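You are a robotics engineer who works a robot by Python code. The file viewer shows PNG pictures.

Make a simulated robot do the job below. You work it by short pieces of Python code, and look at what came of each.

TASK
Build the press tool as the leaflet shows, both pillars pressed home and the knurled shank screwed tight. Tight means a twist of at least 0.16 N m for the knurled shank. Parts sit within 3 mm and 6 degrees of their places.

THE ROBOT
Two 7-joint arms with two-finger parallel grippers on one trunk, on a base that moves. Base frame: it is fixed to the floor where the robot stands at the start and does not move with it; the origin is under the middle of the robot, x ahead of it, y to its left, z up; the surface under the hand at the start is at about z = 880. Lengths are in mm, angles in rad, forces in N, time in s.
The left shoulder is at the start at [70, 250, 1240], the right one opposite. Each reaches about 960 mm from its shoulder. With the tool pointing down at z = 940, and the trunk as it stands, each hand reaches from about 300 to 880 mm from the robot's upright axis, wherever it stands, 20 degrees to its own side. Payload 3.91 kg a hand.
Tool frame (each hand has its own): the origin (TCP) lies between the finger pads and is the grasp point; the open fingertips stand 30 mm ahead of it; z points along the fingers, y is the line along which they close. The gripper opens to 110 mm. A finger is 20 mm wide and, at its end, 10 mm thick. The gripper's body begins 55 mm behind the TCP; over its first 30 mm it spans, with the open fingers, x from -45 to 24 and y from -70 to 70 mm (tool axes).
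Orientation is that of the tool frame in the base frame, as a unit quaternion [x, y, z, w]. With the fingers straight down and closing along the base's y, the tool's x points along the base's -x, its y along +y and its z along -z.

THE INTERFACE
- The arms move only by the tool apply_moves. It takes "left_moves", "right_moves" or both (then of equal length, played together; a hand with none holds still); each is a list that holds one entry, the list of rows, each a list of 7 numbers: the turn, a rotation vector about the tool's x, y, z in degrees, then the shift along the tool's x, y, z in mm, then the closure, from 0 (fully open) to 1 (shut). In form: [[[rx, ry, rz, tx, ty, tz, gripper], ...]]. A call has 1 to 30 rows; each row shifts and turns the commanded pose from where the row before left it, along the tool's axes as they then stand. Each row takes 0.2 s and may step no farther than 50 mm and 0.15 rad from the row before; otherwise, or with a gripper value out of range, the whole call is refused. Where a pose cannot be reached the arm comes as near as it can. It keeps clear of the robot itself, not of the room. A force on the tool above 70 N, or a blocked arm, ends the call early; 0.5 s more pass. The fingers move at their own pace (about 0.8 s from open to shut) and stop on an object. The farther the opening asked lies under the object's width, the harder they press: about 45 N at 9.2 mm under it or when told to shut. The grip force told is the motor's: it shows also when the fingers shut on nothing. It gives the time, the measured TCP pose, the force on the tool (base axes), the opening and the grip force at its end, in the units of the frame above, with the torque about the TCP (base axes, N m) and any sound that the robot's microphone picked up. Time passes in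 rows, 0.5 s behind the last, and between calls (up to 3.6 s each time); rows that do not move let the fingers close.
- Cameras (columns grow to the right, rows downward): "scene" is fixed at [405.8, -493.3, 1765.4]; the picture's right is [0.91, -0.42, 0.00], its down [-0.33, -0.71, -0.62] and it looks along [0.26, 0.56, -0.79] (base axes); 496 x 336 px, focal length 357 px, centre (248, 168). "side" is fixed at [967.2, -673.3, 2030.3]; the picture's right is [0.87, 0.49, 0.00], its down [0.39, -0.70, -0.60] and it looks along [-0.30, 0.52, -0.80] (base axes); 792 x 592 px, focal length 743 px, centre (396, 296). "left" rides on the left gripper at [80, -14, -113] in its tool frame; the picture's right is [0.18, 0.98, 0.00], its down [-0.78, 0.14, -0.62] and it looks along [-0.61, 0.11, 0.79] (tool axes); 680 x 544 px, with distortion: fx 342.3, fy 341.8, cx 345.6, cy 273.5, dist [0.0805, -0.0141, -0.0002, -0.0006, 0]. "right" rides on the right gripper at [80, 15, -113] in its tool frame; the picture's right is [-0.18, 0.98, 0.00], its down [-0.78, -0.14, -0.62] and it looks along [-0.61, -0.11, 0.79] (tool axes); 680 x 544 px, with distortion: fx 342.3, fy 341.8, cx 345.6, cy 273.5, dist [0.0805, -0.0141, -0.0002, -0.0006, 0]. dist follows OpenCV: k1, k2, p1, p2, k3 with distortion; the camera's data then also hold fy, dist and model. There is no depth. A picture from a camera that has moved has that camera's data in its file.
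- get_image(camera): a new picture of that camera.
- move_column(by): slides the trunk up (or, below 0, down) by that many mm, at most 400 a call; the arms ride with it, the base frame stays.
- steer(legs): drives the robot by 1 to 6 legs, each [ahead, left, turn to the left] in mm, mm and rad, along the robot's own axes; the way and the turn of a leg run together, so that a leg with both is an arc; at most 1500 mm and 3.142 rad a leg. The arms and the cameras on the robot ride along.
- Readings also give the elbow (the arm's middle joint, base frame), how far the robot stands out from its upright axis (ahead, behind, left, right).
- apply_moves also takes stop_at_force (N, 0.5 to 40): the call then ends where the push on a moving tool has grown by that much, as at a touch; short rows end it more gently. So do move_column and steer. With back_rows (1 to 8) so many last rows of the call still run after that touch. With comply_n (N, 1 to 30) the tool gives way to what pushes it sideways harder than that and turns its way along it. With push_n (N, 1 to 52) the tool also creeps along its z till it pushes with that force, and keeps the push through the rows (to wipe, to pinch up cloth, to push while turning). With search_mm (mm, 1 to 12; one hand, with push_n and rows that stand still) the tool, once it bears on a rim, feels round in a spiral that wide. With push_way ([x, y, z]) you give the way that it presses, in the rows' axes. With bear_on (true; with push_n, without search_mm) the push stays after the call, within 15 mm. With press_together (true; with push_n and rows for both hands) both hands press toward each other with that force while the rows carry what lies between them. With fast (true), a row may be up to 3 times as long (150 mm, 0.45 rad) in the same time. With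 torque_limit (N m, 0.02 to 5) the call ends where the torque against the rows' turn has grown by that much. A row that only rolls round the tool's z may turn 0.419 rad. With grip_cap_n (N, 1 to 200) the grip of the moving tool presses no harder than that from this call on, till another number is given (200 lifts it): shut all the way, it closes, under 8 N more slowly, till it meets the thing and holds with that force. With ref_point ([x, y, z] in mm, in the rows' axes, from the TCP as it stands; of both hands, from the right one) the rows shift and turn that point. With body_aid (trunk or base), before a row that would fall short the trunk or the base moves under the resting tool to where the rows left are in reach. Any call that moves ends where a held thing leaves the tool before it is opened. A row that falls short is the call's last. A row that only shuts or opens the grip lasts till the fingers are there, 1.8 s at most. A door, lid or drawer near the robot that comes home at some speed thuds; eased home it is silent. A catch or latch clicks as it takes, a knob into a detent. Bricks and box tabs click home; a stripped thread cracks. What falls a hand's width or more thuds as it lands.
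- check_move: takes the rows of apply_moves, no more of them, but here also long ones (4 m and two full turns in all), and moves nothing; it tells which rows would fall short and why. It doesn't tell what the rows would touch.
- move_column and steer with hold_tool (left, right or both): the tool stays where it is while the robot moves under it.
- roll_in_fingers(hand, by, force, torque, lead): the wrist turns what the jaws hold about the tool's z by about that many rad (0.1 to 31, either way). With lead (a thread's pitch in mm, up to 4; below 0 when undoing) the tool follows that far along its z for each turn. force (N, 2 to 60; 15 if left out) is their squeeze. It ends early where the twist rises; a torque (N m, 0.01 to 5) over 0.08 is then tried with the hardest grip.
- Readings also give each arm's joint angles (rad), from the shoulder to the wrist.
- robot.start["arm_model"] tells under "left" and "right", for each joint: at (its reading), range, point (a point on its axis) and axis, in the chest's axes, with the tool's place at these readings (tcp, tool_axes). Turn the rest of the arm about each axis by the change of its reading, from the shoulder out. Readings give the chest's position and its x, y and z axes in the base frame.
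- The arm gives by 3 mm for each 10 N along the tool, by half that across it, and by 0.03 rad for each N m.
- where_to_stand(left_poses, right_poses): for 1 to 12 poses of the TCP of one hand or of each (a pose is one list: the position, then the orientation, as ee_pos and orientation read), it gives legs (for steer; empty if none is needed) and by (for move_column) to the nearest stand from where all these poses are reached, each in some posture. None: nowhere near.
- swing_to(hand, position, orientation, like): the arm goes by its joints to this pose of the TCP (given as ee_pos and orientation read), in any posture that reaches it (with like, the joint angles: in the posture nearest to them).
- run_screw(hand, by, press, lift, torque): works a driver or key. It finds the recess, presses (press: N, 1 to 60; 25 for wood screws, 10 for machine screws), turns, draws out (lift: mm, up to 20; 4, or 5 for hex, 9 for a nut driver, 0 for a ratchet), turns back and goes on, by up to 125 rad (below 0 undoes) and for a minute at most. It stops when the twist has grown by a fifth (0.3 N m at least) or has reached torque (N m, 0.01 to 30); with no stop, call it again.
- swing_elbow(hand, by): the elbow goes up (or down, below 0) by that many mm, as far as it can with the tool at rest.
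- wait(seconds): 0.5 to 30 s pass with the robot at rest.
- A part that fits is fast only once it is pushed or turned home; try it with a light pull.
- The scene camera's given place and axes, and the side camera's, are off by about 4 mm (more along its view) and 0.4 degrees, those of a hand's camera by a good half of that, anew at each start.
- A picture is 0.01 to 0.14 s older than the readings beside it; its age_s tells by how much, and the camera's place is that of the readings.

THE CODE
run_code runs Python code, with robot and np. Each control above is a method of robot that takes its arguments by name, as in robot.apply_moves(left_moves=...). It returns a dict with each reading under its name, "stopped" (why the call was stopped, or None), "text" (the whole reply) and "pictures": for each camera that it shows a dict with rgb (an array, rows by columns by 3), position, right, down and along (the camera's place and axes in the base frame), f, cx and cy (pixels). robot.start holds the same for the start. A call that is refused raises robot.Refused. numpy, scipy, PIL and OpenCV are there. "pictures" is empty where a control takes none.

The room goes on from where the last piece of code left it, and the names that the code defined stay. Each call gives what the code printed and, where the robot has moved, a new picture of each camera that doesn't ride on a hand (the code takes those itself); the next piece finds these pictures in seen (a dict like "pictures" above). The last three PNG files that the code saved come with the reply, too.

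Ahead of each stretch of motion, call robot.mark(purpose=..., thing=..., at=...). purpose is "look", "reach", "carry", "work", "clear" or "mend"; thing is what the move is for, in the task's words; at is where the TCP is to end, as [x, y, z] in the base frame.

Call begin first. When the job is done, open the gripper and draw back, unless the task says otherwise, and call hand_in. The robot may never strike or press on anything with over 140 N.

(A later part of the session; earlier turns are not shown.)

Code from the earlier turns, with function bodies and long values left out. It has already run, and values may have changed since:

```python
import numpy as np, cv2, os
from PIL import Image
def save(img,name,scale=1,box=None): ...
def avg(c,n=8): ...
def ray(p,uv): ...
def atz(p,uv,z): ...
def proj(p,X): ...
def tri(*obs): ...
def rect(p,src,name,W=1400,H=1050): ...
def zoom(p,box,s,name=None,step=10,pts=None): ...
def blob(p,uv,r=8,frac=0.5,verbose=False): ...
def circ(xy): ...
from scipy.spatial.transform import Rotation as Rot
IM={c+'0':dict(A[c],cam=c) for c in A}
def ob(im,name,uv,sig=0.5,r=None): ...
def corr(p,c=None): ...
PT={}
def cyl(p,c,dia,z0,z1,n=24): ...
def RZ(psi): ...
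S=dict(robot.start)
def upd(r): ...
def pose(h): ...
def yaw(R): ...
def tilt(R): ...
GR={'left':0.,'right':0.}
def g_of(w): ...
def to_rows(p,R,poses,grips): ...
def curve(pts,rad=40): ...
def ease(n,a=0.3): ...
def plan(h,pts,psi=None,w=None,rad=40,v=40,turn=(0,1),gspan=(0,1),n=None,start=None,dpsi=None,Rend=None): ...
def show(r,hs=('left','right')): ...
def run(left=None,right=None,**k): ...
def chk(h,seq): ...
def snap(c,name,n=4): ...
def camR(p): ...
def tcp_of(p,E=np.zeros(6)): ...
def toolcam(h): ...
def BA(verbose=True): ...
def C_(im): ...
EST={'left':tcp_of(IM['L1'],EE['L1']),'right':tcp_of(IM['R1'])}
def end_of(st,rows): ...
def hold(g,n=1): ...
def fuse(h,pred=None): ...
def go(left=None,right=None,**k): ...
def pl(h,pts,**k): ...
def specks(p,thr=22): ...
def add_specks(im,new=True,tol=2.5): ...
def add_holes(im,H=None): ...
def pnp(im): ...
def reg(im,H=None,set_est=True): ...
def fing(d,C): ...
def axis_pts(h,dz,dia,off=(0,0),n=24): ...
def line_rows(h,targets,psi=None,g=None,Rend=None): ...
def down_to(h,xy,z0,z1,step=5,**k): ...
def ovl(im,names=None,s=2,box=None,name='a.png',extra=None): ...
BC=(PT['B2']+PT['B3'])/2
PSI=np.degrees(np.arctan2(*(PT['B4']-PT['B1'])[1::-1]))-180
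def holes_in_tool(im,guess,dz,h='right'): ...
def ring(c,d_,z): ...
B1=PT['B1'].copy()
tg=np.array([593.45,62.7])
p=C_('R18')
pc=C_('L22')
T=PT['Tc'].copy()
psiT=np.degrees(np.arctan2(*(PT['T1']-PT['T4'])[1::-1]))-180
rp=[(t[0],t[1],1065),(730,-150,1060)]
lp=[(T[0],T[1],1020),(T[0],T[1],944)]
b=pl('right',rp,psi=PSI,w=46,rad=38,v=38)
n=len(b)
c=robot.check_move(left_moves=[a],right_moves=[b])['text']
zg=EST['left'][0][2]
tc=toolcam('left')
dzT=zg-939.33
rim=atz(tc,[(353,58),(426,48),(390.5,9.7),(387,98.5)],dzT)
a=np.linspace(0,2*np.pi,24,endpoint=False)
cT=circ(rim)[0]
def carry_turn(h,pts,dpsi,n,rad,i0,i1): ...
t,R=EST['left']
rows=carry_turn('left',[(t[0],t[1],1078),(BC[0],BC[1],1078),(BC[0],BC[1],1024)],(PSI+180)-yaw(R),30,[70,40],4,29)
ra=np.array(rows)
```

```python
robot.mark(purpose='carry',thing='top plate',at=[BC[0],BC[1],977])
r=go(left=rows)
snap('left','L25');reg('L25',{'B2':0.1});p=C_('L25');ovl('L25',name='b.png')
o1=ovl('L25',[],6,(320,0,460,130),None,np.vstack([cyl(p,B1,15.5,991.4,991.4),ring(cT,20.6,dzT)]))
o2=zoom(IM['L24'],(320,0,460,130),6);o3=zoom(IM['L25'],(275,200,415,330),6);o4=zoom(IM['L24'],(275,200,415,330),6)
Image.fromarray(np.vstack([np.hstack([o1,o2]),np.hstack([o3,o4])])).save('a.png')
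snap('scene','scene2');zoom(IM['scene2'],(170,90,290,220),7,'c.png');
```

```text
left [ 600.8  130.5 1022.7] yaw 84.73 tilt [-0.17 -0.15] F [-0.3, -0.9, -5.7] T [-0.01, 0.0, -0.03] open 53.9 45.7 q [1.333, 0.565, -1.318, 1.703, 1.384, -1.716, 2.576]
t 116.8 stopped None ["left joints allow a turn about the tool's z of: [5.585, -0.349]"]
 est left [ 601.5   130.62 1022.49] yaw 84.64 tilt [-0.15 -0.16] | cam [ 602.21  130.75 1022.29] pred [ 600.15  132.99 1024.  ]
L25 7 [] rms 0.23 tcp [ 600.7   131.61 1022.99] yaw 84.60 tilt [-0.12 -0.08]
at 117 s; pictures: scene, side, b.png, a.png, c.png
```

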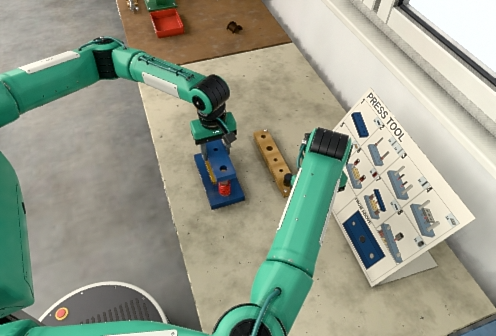

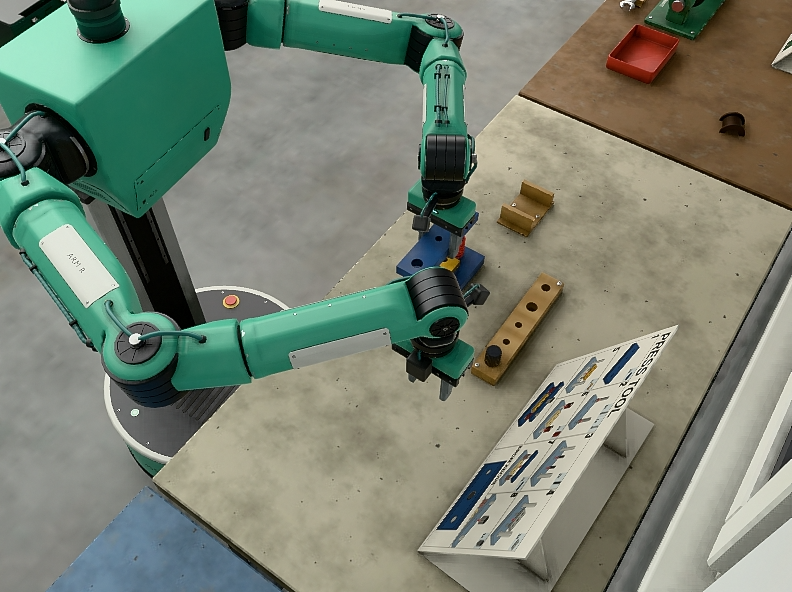

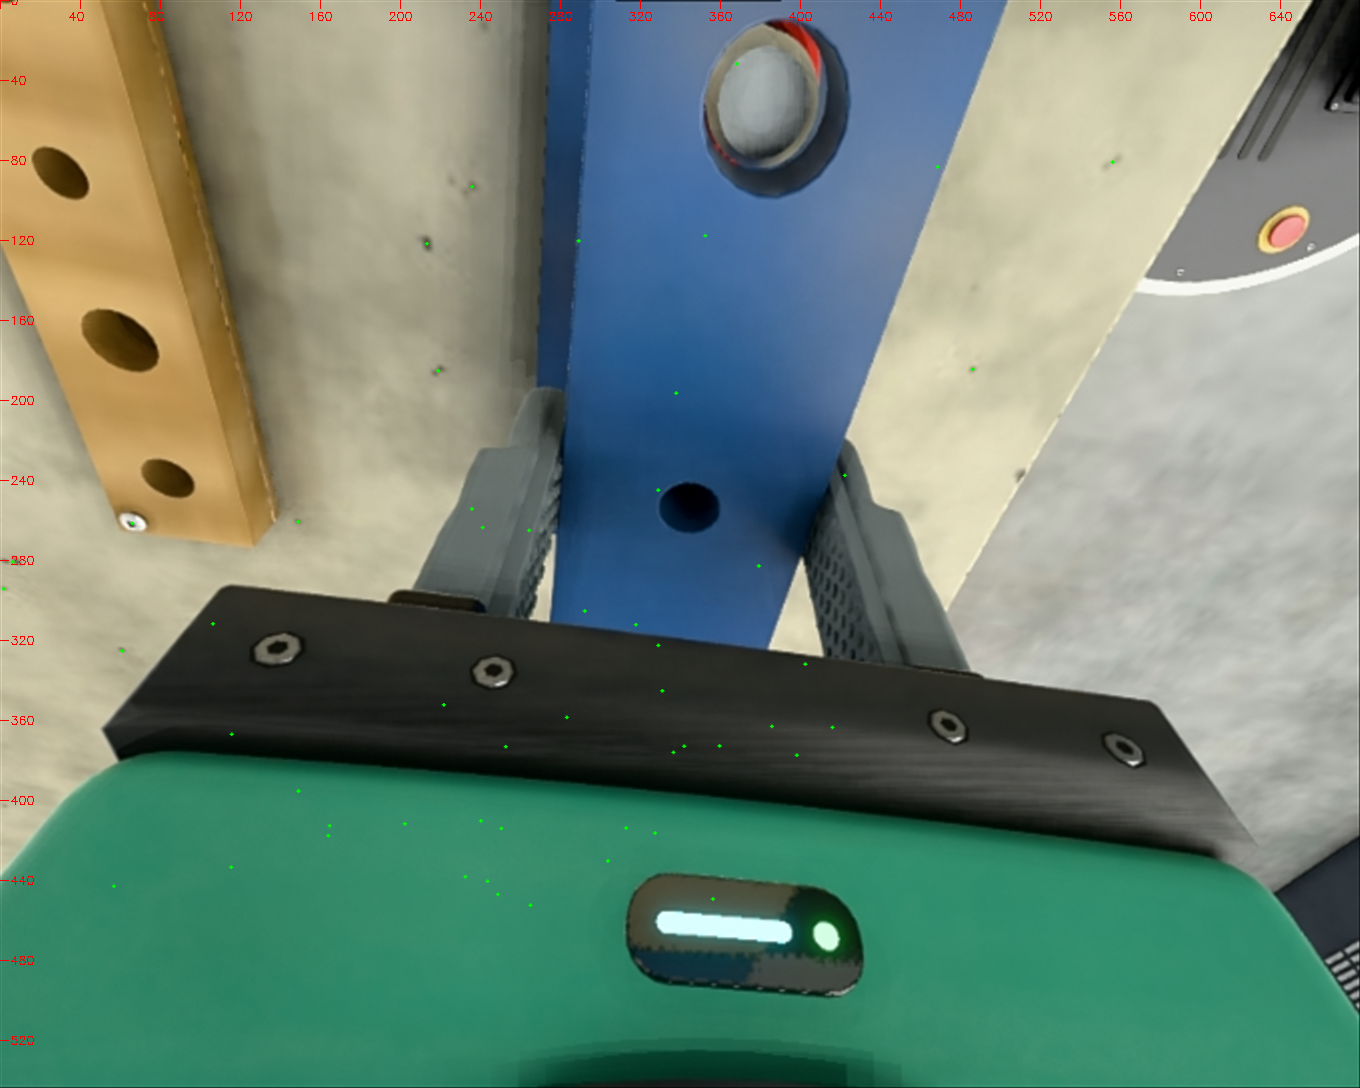

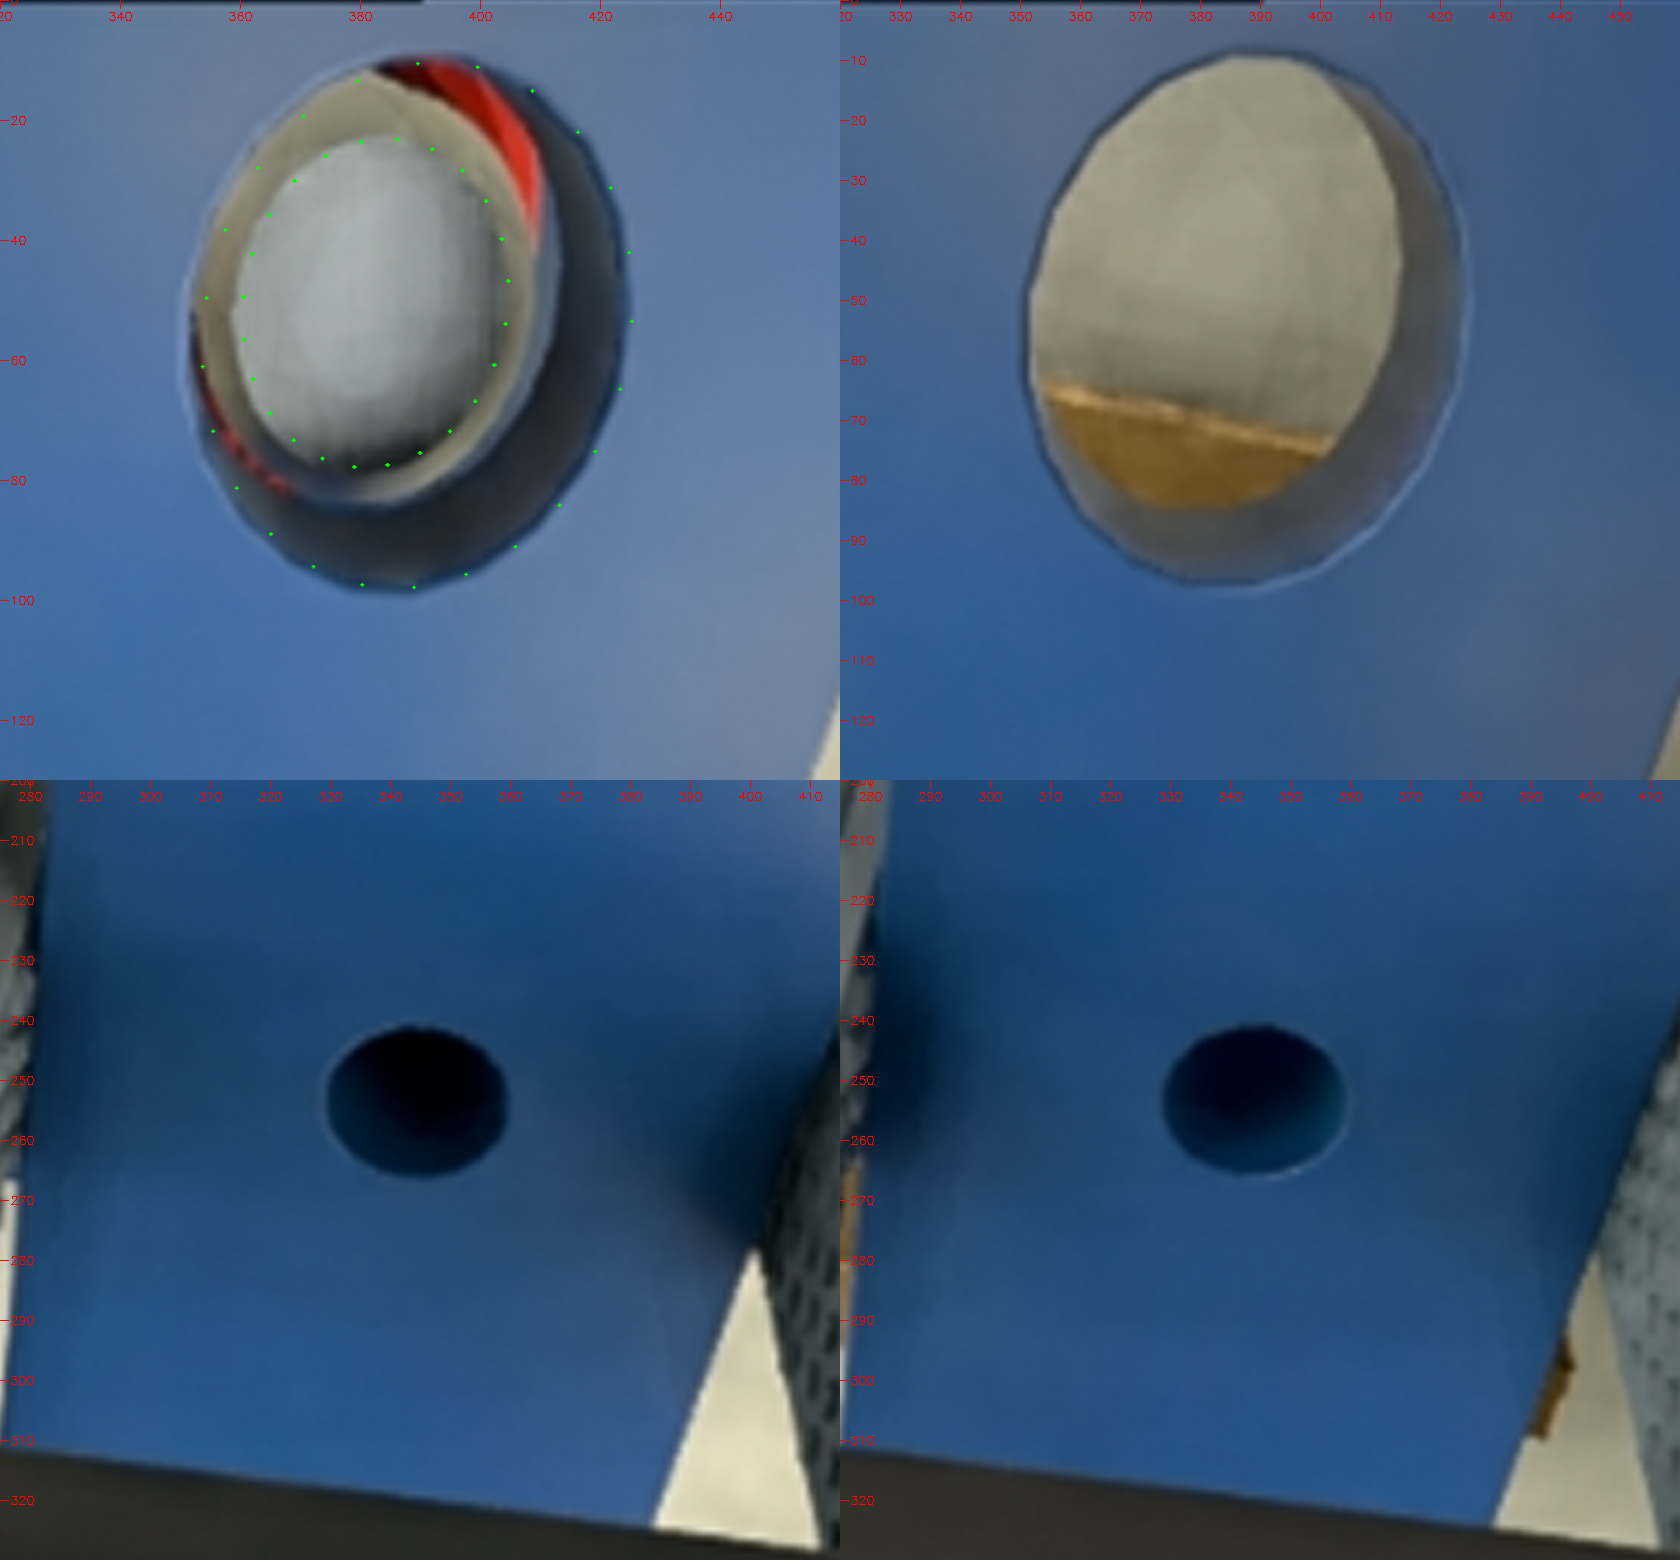

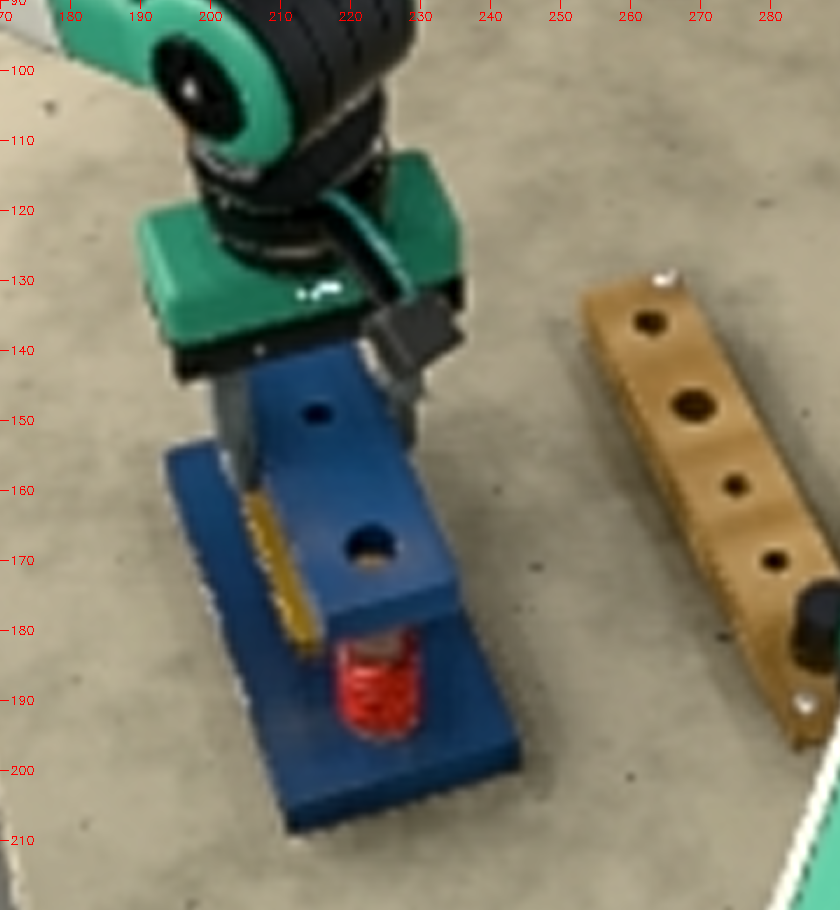

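```python
def ell_pts(l,r_,tp,b): return [l,r_,tp,b]
hT=circ(atz(tc,[(351.5,58),(424.4,48),(391,9.4),(386.5,98.8)],dzT));print('T1 in tool',hT)
hc=holes_in_tool('L25',[((344.5,253.7),20)],dzT,'left')[0]
e=atz(tc,[(295.7,0),(281.5,230),(275.3,310),(503,0),(401,278),(383.8,324.5)],dzT);print(e)
pt=circ(atz(p,[(358.6,53),(403.8,48),(384,22.3),(378.5,78.4)],991.4));print('pillar top',pt,B1)
t,R=EST['left'];Wn=t+R.apply([hT[0][0],hT[0][1],dzT+20]);Wc=t+R.apply([hc[0],hc[1],dzT+20]);print(Wn,Wc,np.degrees(np.arctan2(*(Wc-Wn)[1::-1])),PSI+180)
zoom(IM['L25'],(270,0,520,330),4,'a.png');
```

```text
T1 in tool (array([69.99, -0.23]), np.float64(20.99743845838348))
  hole [-0.05 -0.02] dia 12.55
[[ 77.52 -27.41   5.09]
 [  6.75 -26.94   5.09]
 [-38.2  -26.77   5.09]
 [ 86.98  26.37   5.09]
 [ -8.46  26.99   5.09]
 [-38.71  26.88   5.09]]
pillar top (array([593.75,  63.15]), np.float64(15.847611321087818)) [593.3   63.12 903.53]
[594.29  61.88 998.  ] [600.67 131.62 997.89] 84.76905903973037 84.4595251510543
at 117 s; pictures: a.png
```

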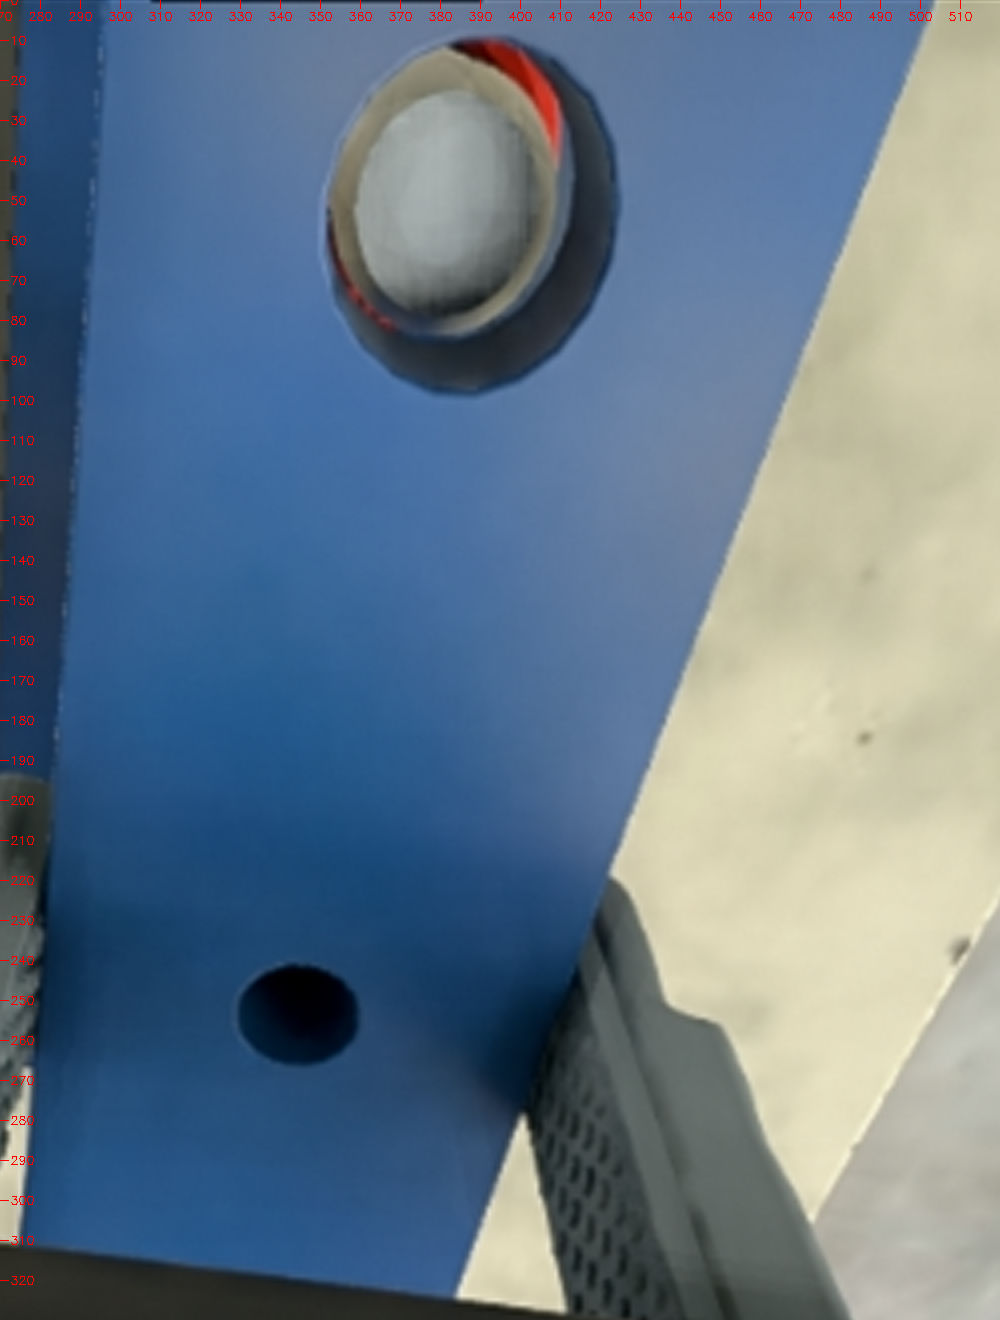

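```python
tg=np.array([600.5,132.85])
r=go(left=down_to('left',tg,1021,972,step=5,psi=84.27),stop_at_force=10)
snap('left','L26');reg('L26',{'B2':0.1},set_est=False);ovl('L26',[],name='b.png');
snap('scene','scene2');zoom(IM['scene2'],(170,90,290,220),7,'c.png');
```

```text
left [599.  132.2 979.7] yaw 84.32 tilt [ 0.16 -0.01] F [-0.4, -1.0, -2.9] T [-0.01, 0.03, 0.05] open 53.9 46.0 q [1.293, 0.572, -1.361, 1.693, 1.337, -1.651, 2.559]
t 119.7 stopped stopped in row 11 (left hand): the force on the tool changed by as much as was asked; the commanded pose now lies on the row's line, as far along as the tool got ["left joints allow a turn about the tool's z of: [5.585, -0.524]", "stopped in row 11 (left hand): the force on the tool changed by as much as was asked; the commanded pose now lies on the row's line, as far along as the tool got"]
 est left [600.29 132.63 979.91] yaw 84.29 tilt [0.18 0.01] | cam [601.58 133.06 980.12] pred None
L26 7 [] rms 0.17 tcp [600.44 133.23 979.48] yaw 84.28 tilt [0.21 0.04]
at 120 s; pictures: scene, side, b.png, c.png
```

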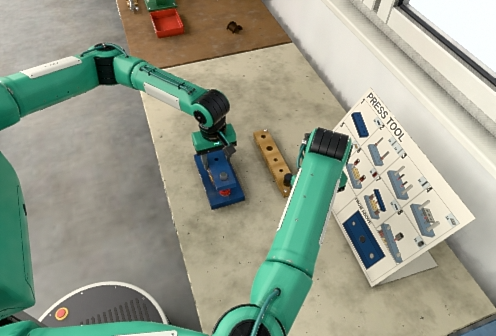

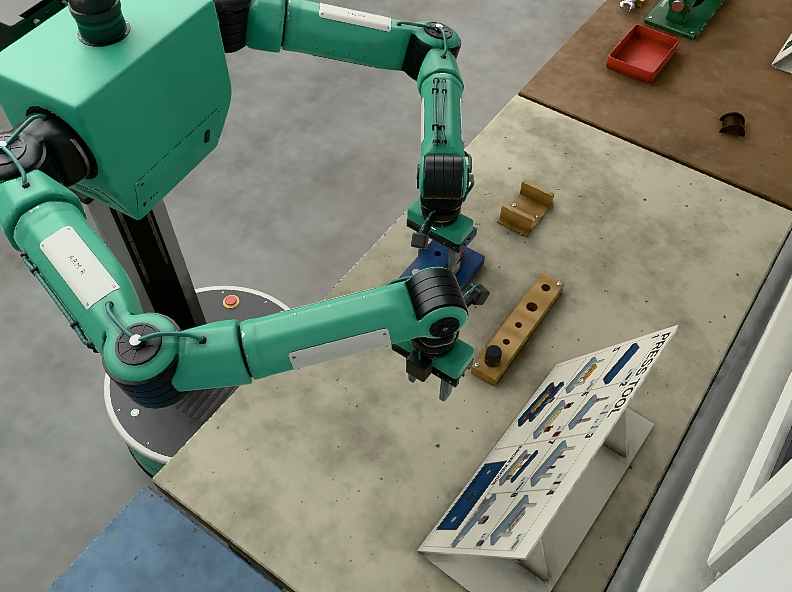

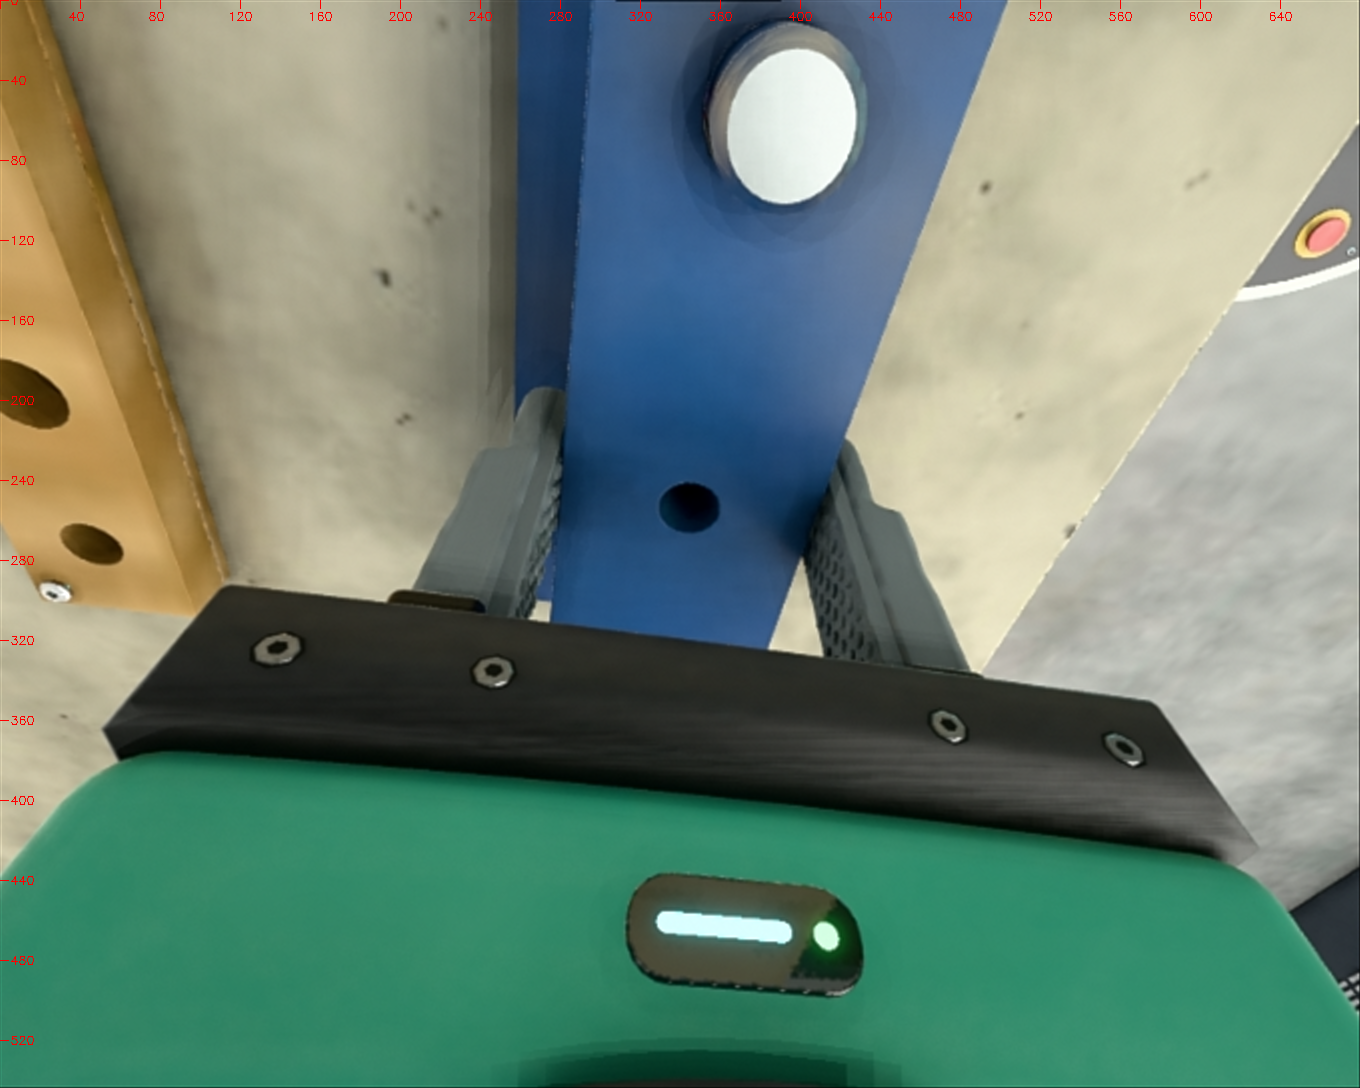

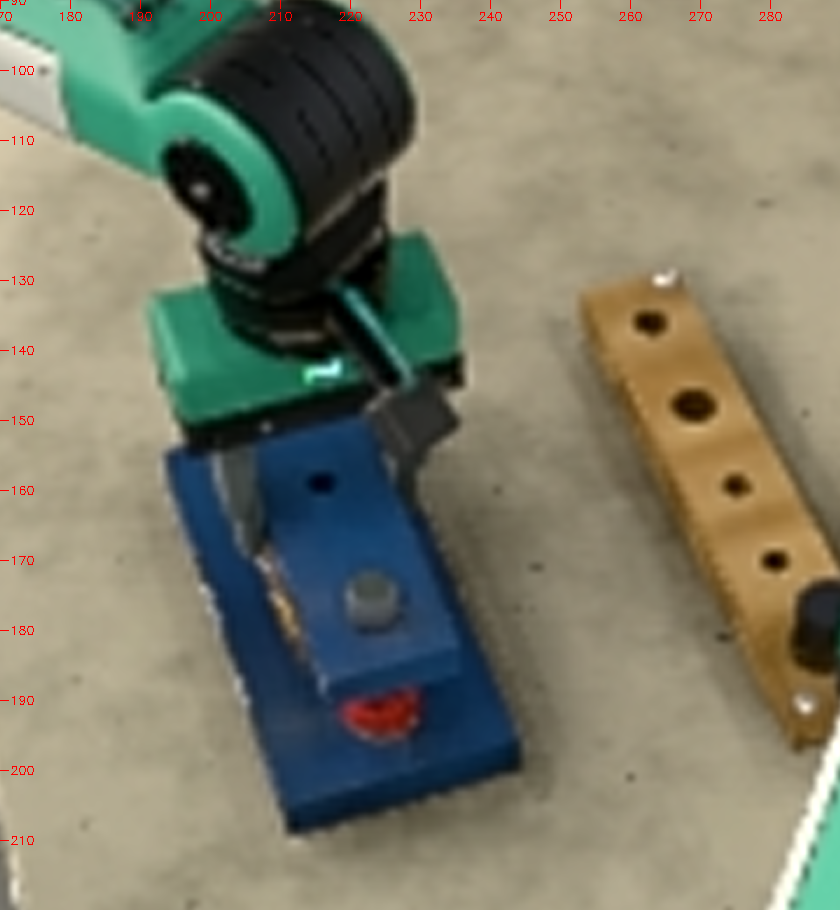

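```python
robot.mark(purpose='clear',thing='top plate',at=[590,420,1100])
r=go(left=hold(g_of(72)))
fuse('right')
t=EST['left'][0];K=PT['shank'].copy()
lp=[(t[0],t[1],1075),(590,420,1110)];rp=[(K[0],K[1],1060),(K[0],K[1],975)]
a=pl('left',lp,w=72,rad=45,v=38);n=len(a)
b=pl('right',rp,psi=PSI,w=46,rad=70,n=n)
c=robot.check_move(left_moves=[a],right_moves=[b])['text'];print(n,c)
if c.startswith('every'):
    robot.mark(purpose='reach',thing='knurled shank',at=[K[0],K[1],938])
    r=go(left=a,right=b)
    snap('right','R19');reg('R19',{'B2':0.1});p=C_('R19');ovl('R19',name='b.png')
    ovl('R19',['shank'],7,(280,130,410,280),'a.png',cyl(p,K,27.5,903.5,K[2]))
    snap('scene','scene3');zoom(IM['scene3'],(170,110,290,220),7,'c.png');
```

```text
left [598.9 131.8 979.9] yaw 84.32 tilt [ 0.16 -0.01] F [-0.1, -0.8, 0.1] T [-0.03, -0.01, -0.01] open 71.6 0.0 q [1.292, 0.571, -1.361, 1.693, 1.337, -1.651, 2.559]
t 120.5 stopped None ['left_mean force: [-0.72, -0.16, -0.91]', 'right_mean force: [0.0, -0.05, -0.19]', "left joints allow a turn about the tool's z of: [5.585, -0.524]"]
 est left [600.24 132.39 980.01] yaw 84.29 tilt [0.17 0.01] | cam [601.53 132.74 980.21] pred [600.29 132.63 979.91]
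 est right [ 731.71 -151.61 1060.36] yaw -95.65 tilt [-0.07  0.24] | cam [ 731.32 -151.41 1060.83] pred None
13 every row is in reach
left [ 590.6  421.5 1109.5] yaw 84.32 tilt [ 0.15 -0.17] F [-0.6, 0.1, -0.5] T [0.0, 0.01, -0.04] open 71.6 0.1 q [1.422, 1.087, -1.203, 1.679, 1.52, -1.806, 2.042]
right [774.3  17.5 974.8] yaw -95.68 tilt [0.01 0.16] F [0.6, -0.4, 1.1] T [0.03, 0.03, -0.03] open 45.8 0.0 q [1.447, -0.086, -1.487, 0.571, -1.714, 1.513, -0.815]
t 123.7 stopped None ["left joints allow a turn about the tool's z of: [4.887, -0.873]", "right joints allow a turn about the tool's z of: [3.84, -2.094]"]
 est left [ 591.17  420.67 1110.14] yaw 84.28 tilt [ 0.12 -0.07] | cam [ 592.91  420.52 1110.92] pred [ 590.  420. 1110.]
 est right [774.34  16.8  975.25] yaw -95.62 tilt [-0.05  0.15] | cam [774.99  17.25 975.96] pred [773.73  15.66 975.  ]
R19 5 [] rms 0.16 tcp [774.59  17.75 976.28] yaw -95.66 tilt [-0.18  0.3 ]
at 124 s; pictures: scene, side, b.png, a.png, c.png
```

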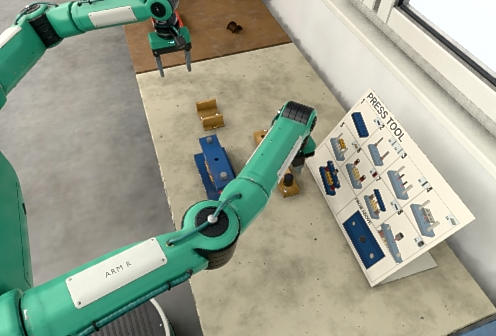

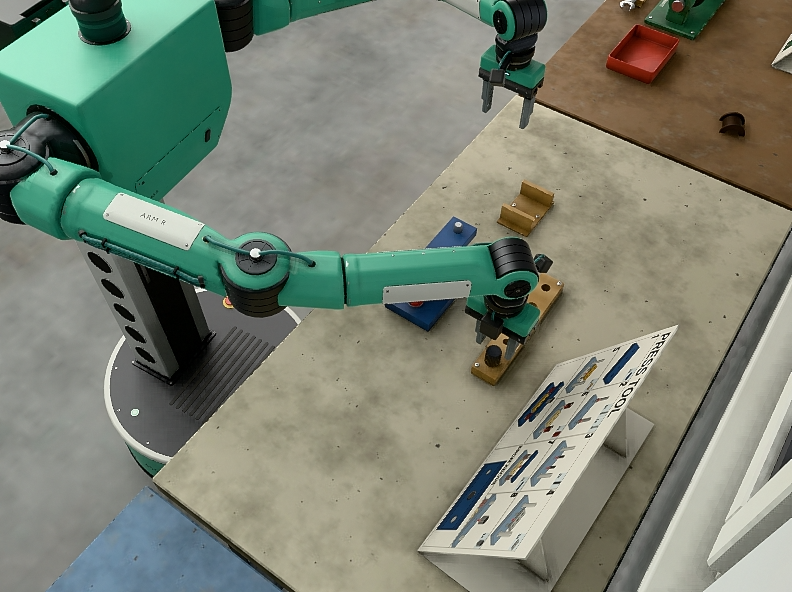

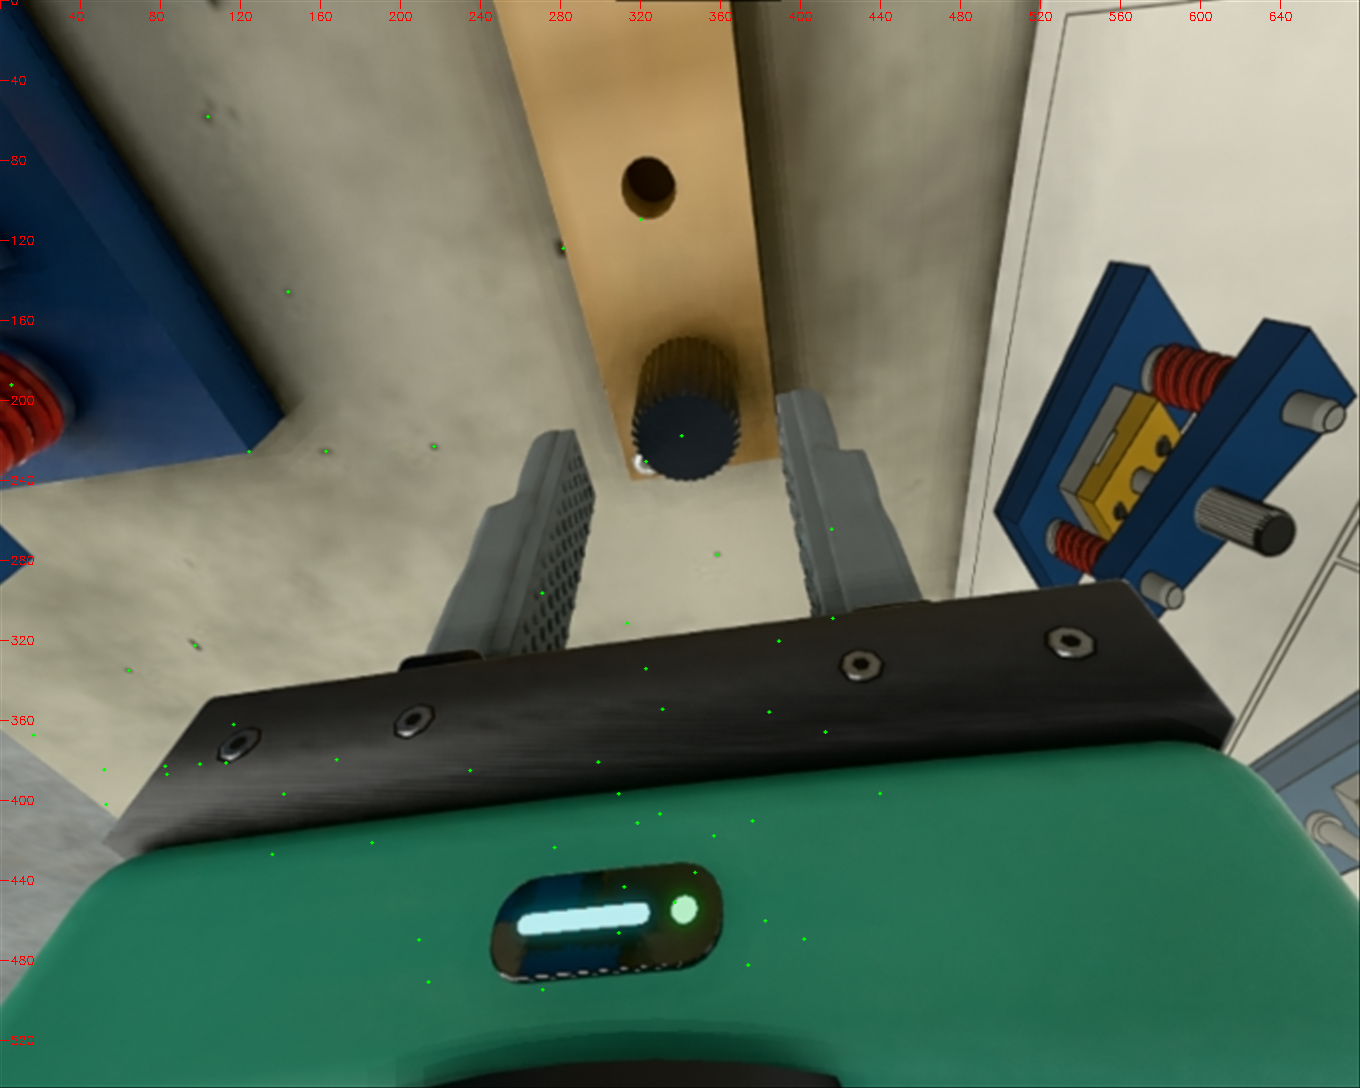

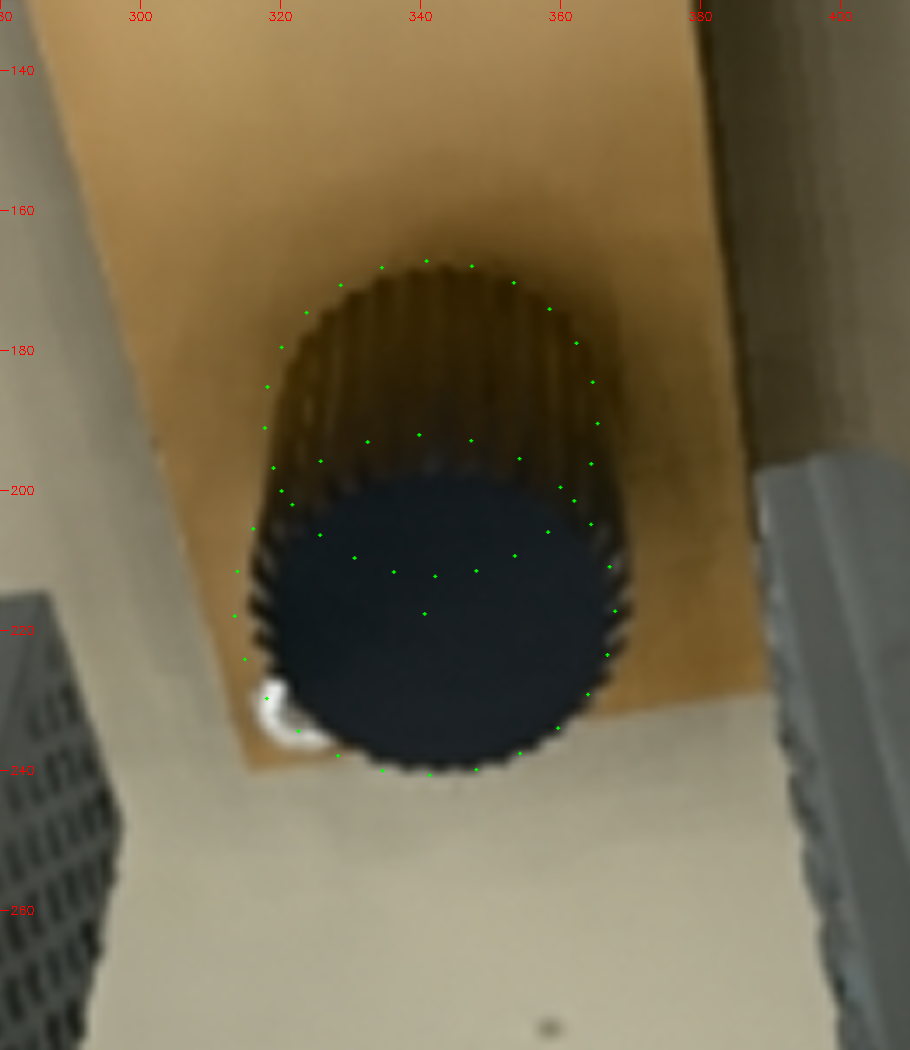

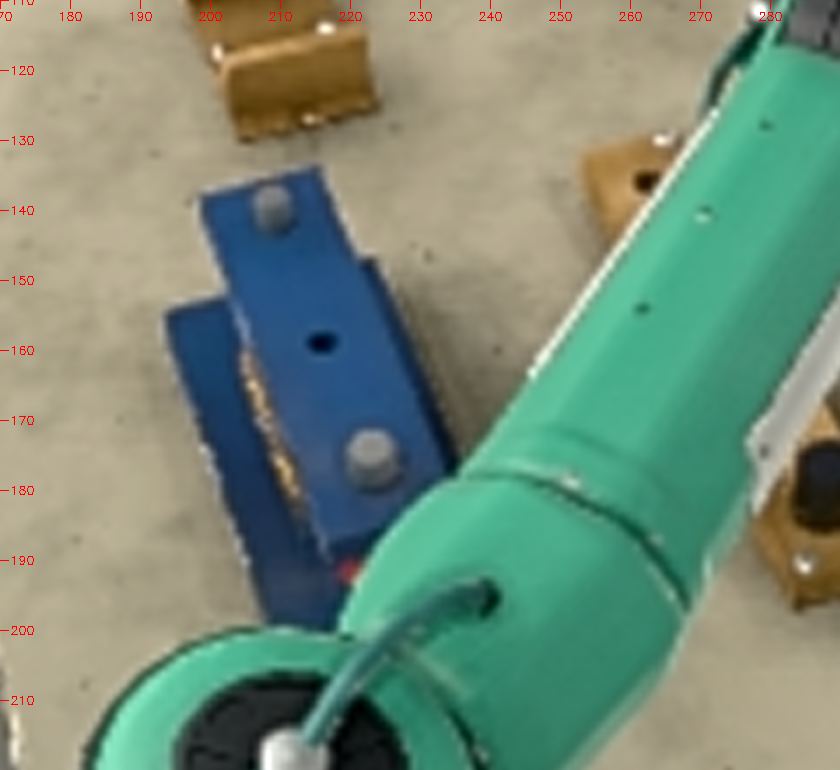

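```python
K=atz(C_('R19'),(342.9,218.7),935.5);print(K)
r=go(right=pl('right',[(K[0],K[1],938.5)],psi=PSI,w=38,v=18)+hold(1))
snap('right','R20');reg('R20',{'B2':0.1});t,R=EST['right'];off=R.inv().apply(K-t);print('shank in tool',off);zg=t[2]
TH=np.array([600.4,133.15,974.4])
if 23<S['right_opening']<31:
    robot.mark(purpose='carry',thing='knurled shank',at=[TH[0],TH[1],1020])
    tg=TH[:2]-RZ(PSI).apply([off[0],0,0])[:2]
    rows=pl('right',[(t[0],t[1],1062),(tg[0],tg[1],1062),(tg[0],tg[1],1036)],psi=PSI,rad=[75,24],v=34)
    c=robot.check_move(right_moves=[rows])['text'];print(len(rows),c)
    if c.startswith('every'):
        r=go(right=rows)
        snap('right','R21');reg('R21',{'B2':0.1});p=C_('R21');ovl('R21',name='b.png')
        o1=ovl('R21',[],6,(280,130,410,330),None,np.vstack([cyl(p,TH,12.4,974.4,974.4),proj(p,axis_pts('right',zg-935.5,25,(off[0],0))),proj(p,axis_pts('right',zg-903.5,27,(off[0],0)))]))
        Image.fromarray(np.hstack([o1,zoom(IM['R20'],(280,130,410,330),6)])).save('a.png')
        snap('side','side3');ps=C_('side3');t=EST['right'][0]
        zoom(IM['side3'],(400,200,480,280),10,'c.png',pts=proj(ps,[[t[0],t[1],t[2]-(zg-903.5)-k] for k in(0,10,20)]+[TH]))
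```

```text
[774.68  14.77 935.5 ]
right [773.6  12.3 936.6] yaw -95.68 tilt [ 0.38 -0.59] F [0.1, -0.2, 0.7] T [0.02, -0.01, 0.01] open 27.2 44.6 q [1.4, -0.091, -1.511, 0.552, -1.735, 1.461, -0.826]
t 126.0 stopped None ["right joints allow a turn about the tool's z of: [3.84, -2.094]"]
 est right [773.97  13.58 937.85] yaw -95.64 tilt [ 0.26 -0.32] | cam [773.63  13.66 938.44] pred [774.68  14.77 938.5 ]
R20 5 [] rms 0.24 tcp [773.9   13.97 938.22] yaw -95.65 tilt [ 0.38 -0.37]
shank in tool [0.89 0.68 2.72]
13 every row is in reach
right [ 599.2  129.7 1035.2] yaw -95.43 tilt [-0.08 -0.08] F [-0.7, 0.8, -2.2] T [-0.01, 0.01, 0.03] open 27.2 45.5 q [1.473, -0.028, -1.463, 1.255, -1.698, 1.644, -0.206]
t 129.6 stopped None ["right joints allow a turn about the tool's z of: [3.316, -2.793]"]
 est right [ 599.79  131.26 1036.22] yaw -95.43 tilt [-0.1   0.01] | cam [ 599.87  131.81 1037.45] pred [ 600.31  132.27 1036.  ]
R21 7 [] rms 0.17 tcp [ 600.48  130.99 1037.27] yaw -95.29 tilt [-0.17  0.04]
at 130 s; pictures: scene, side, b.png, a.png, c.png
```

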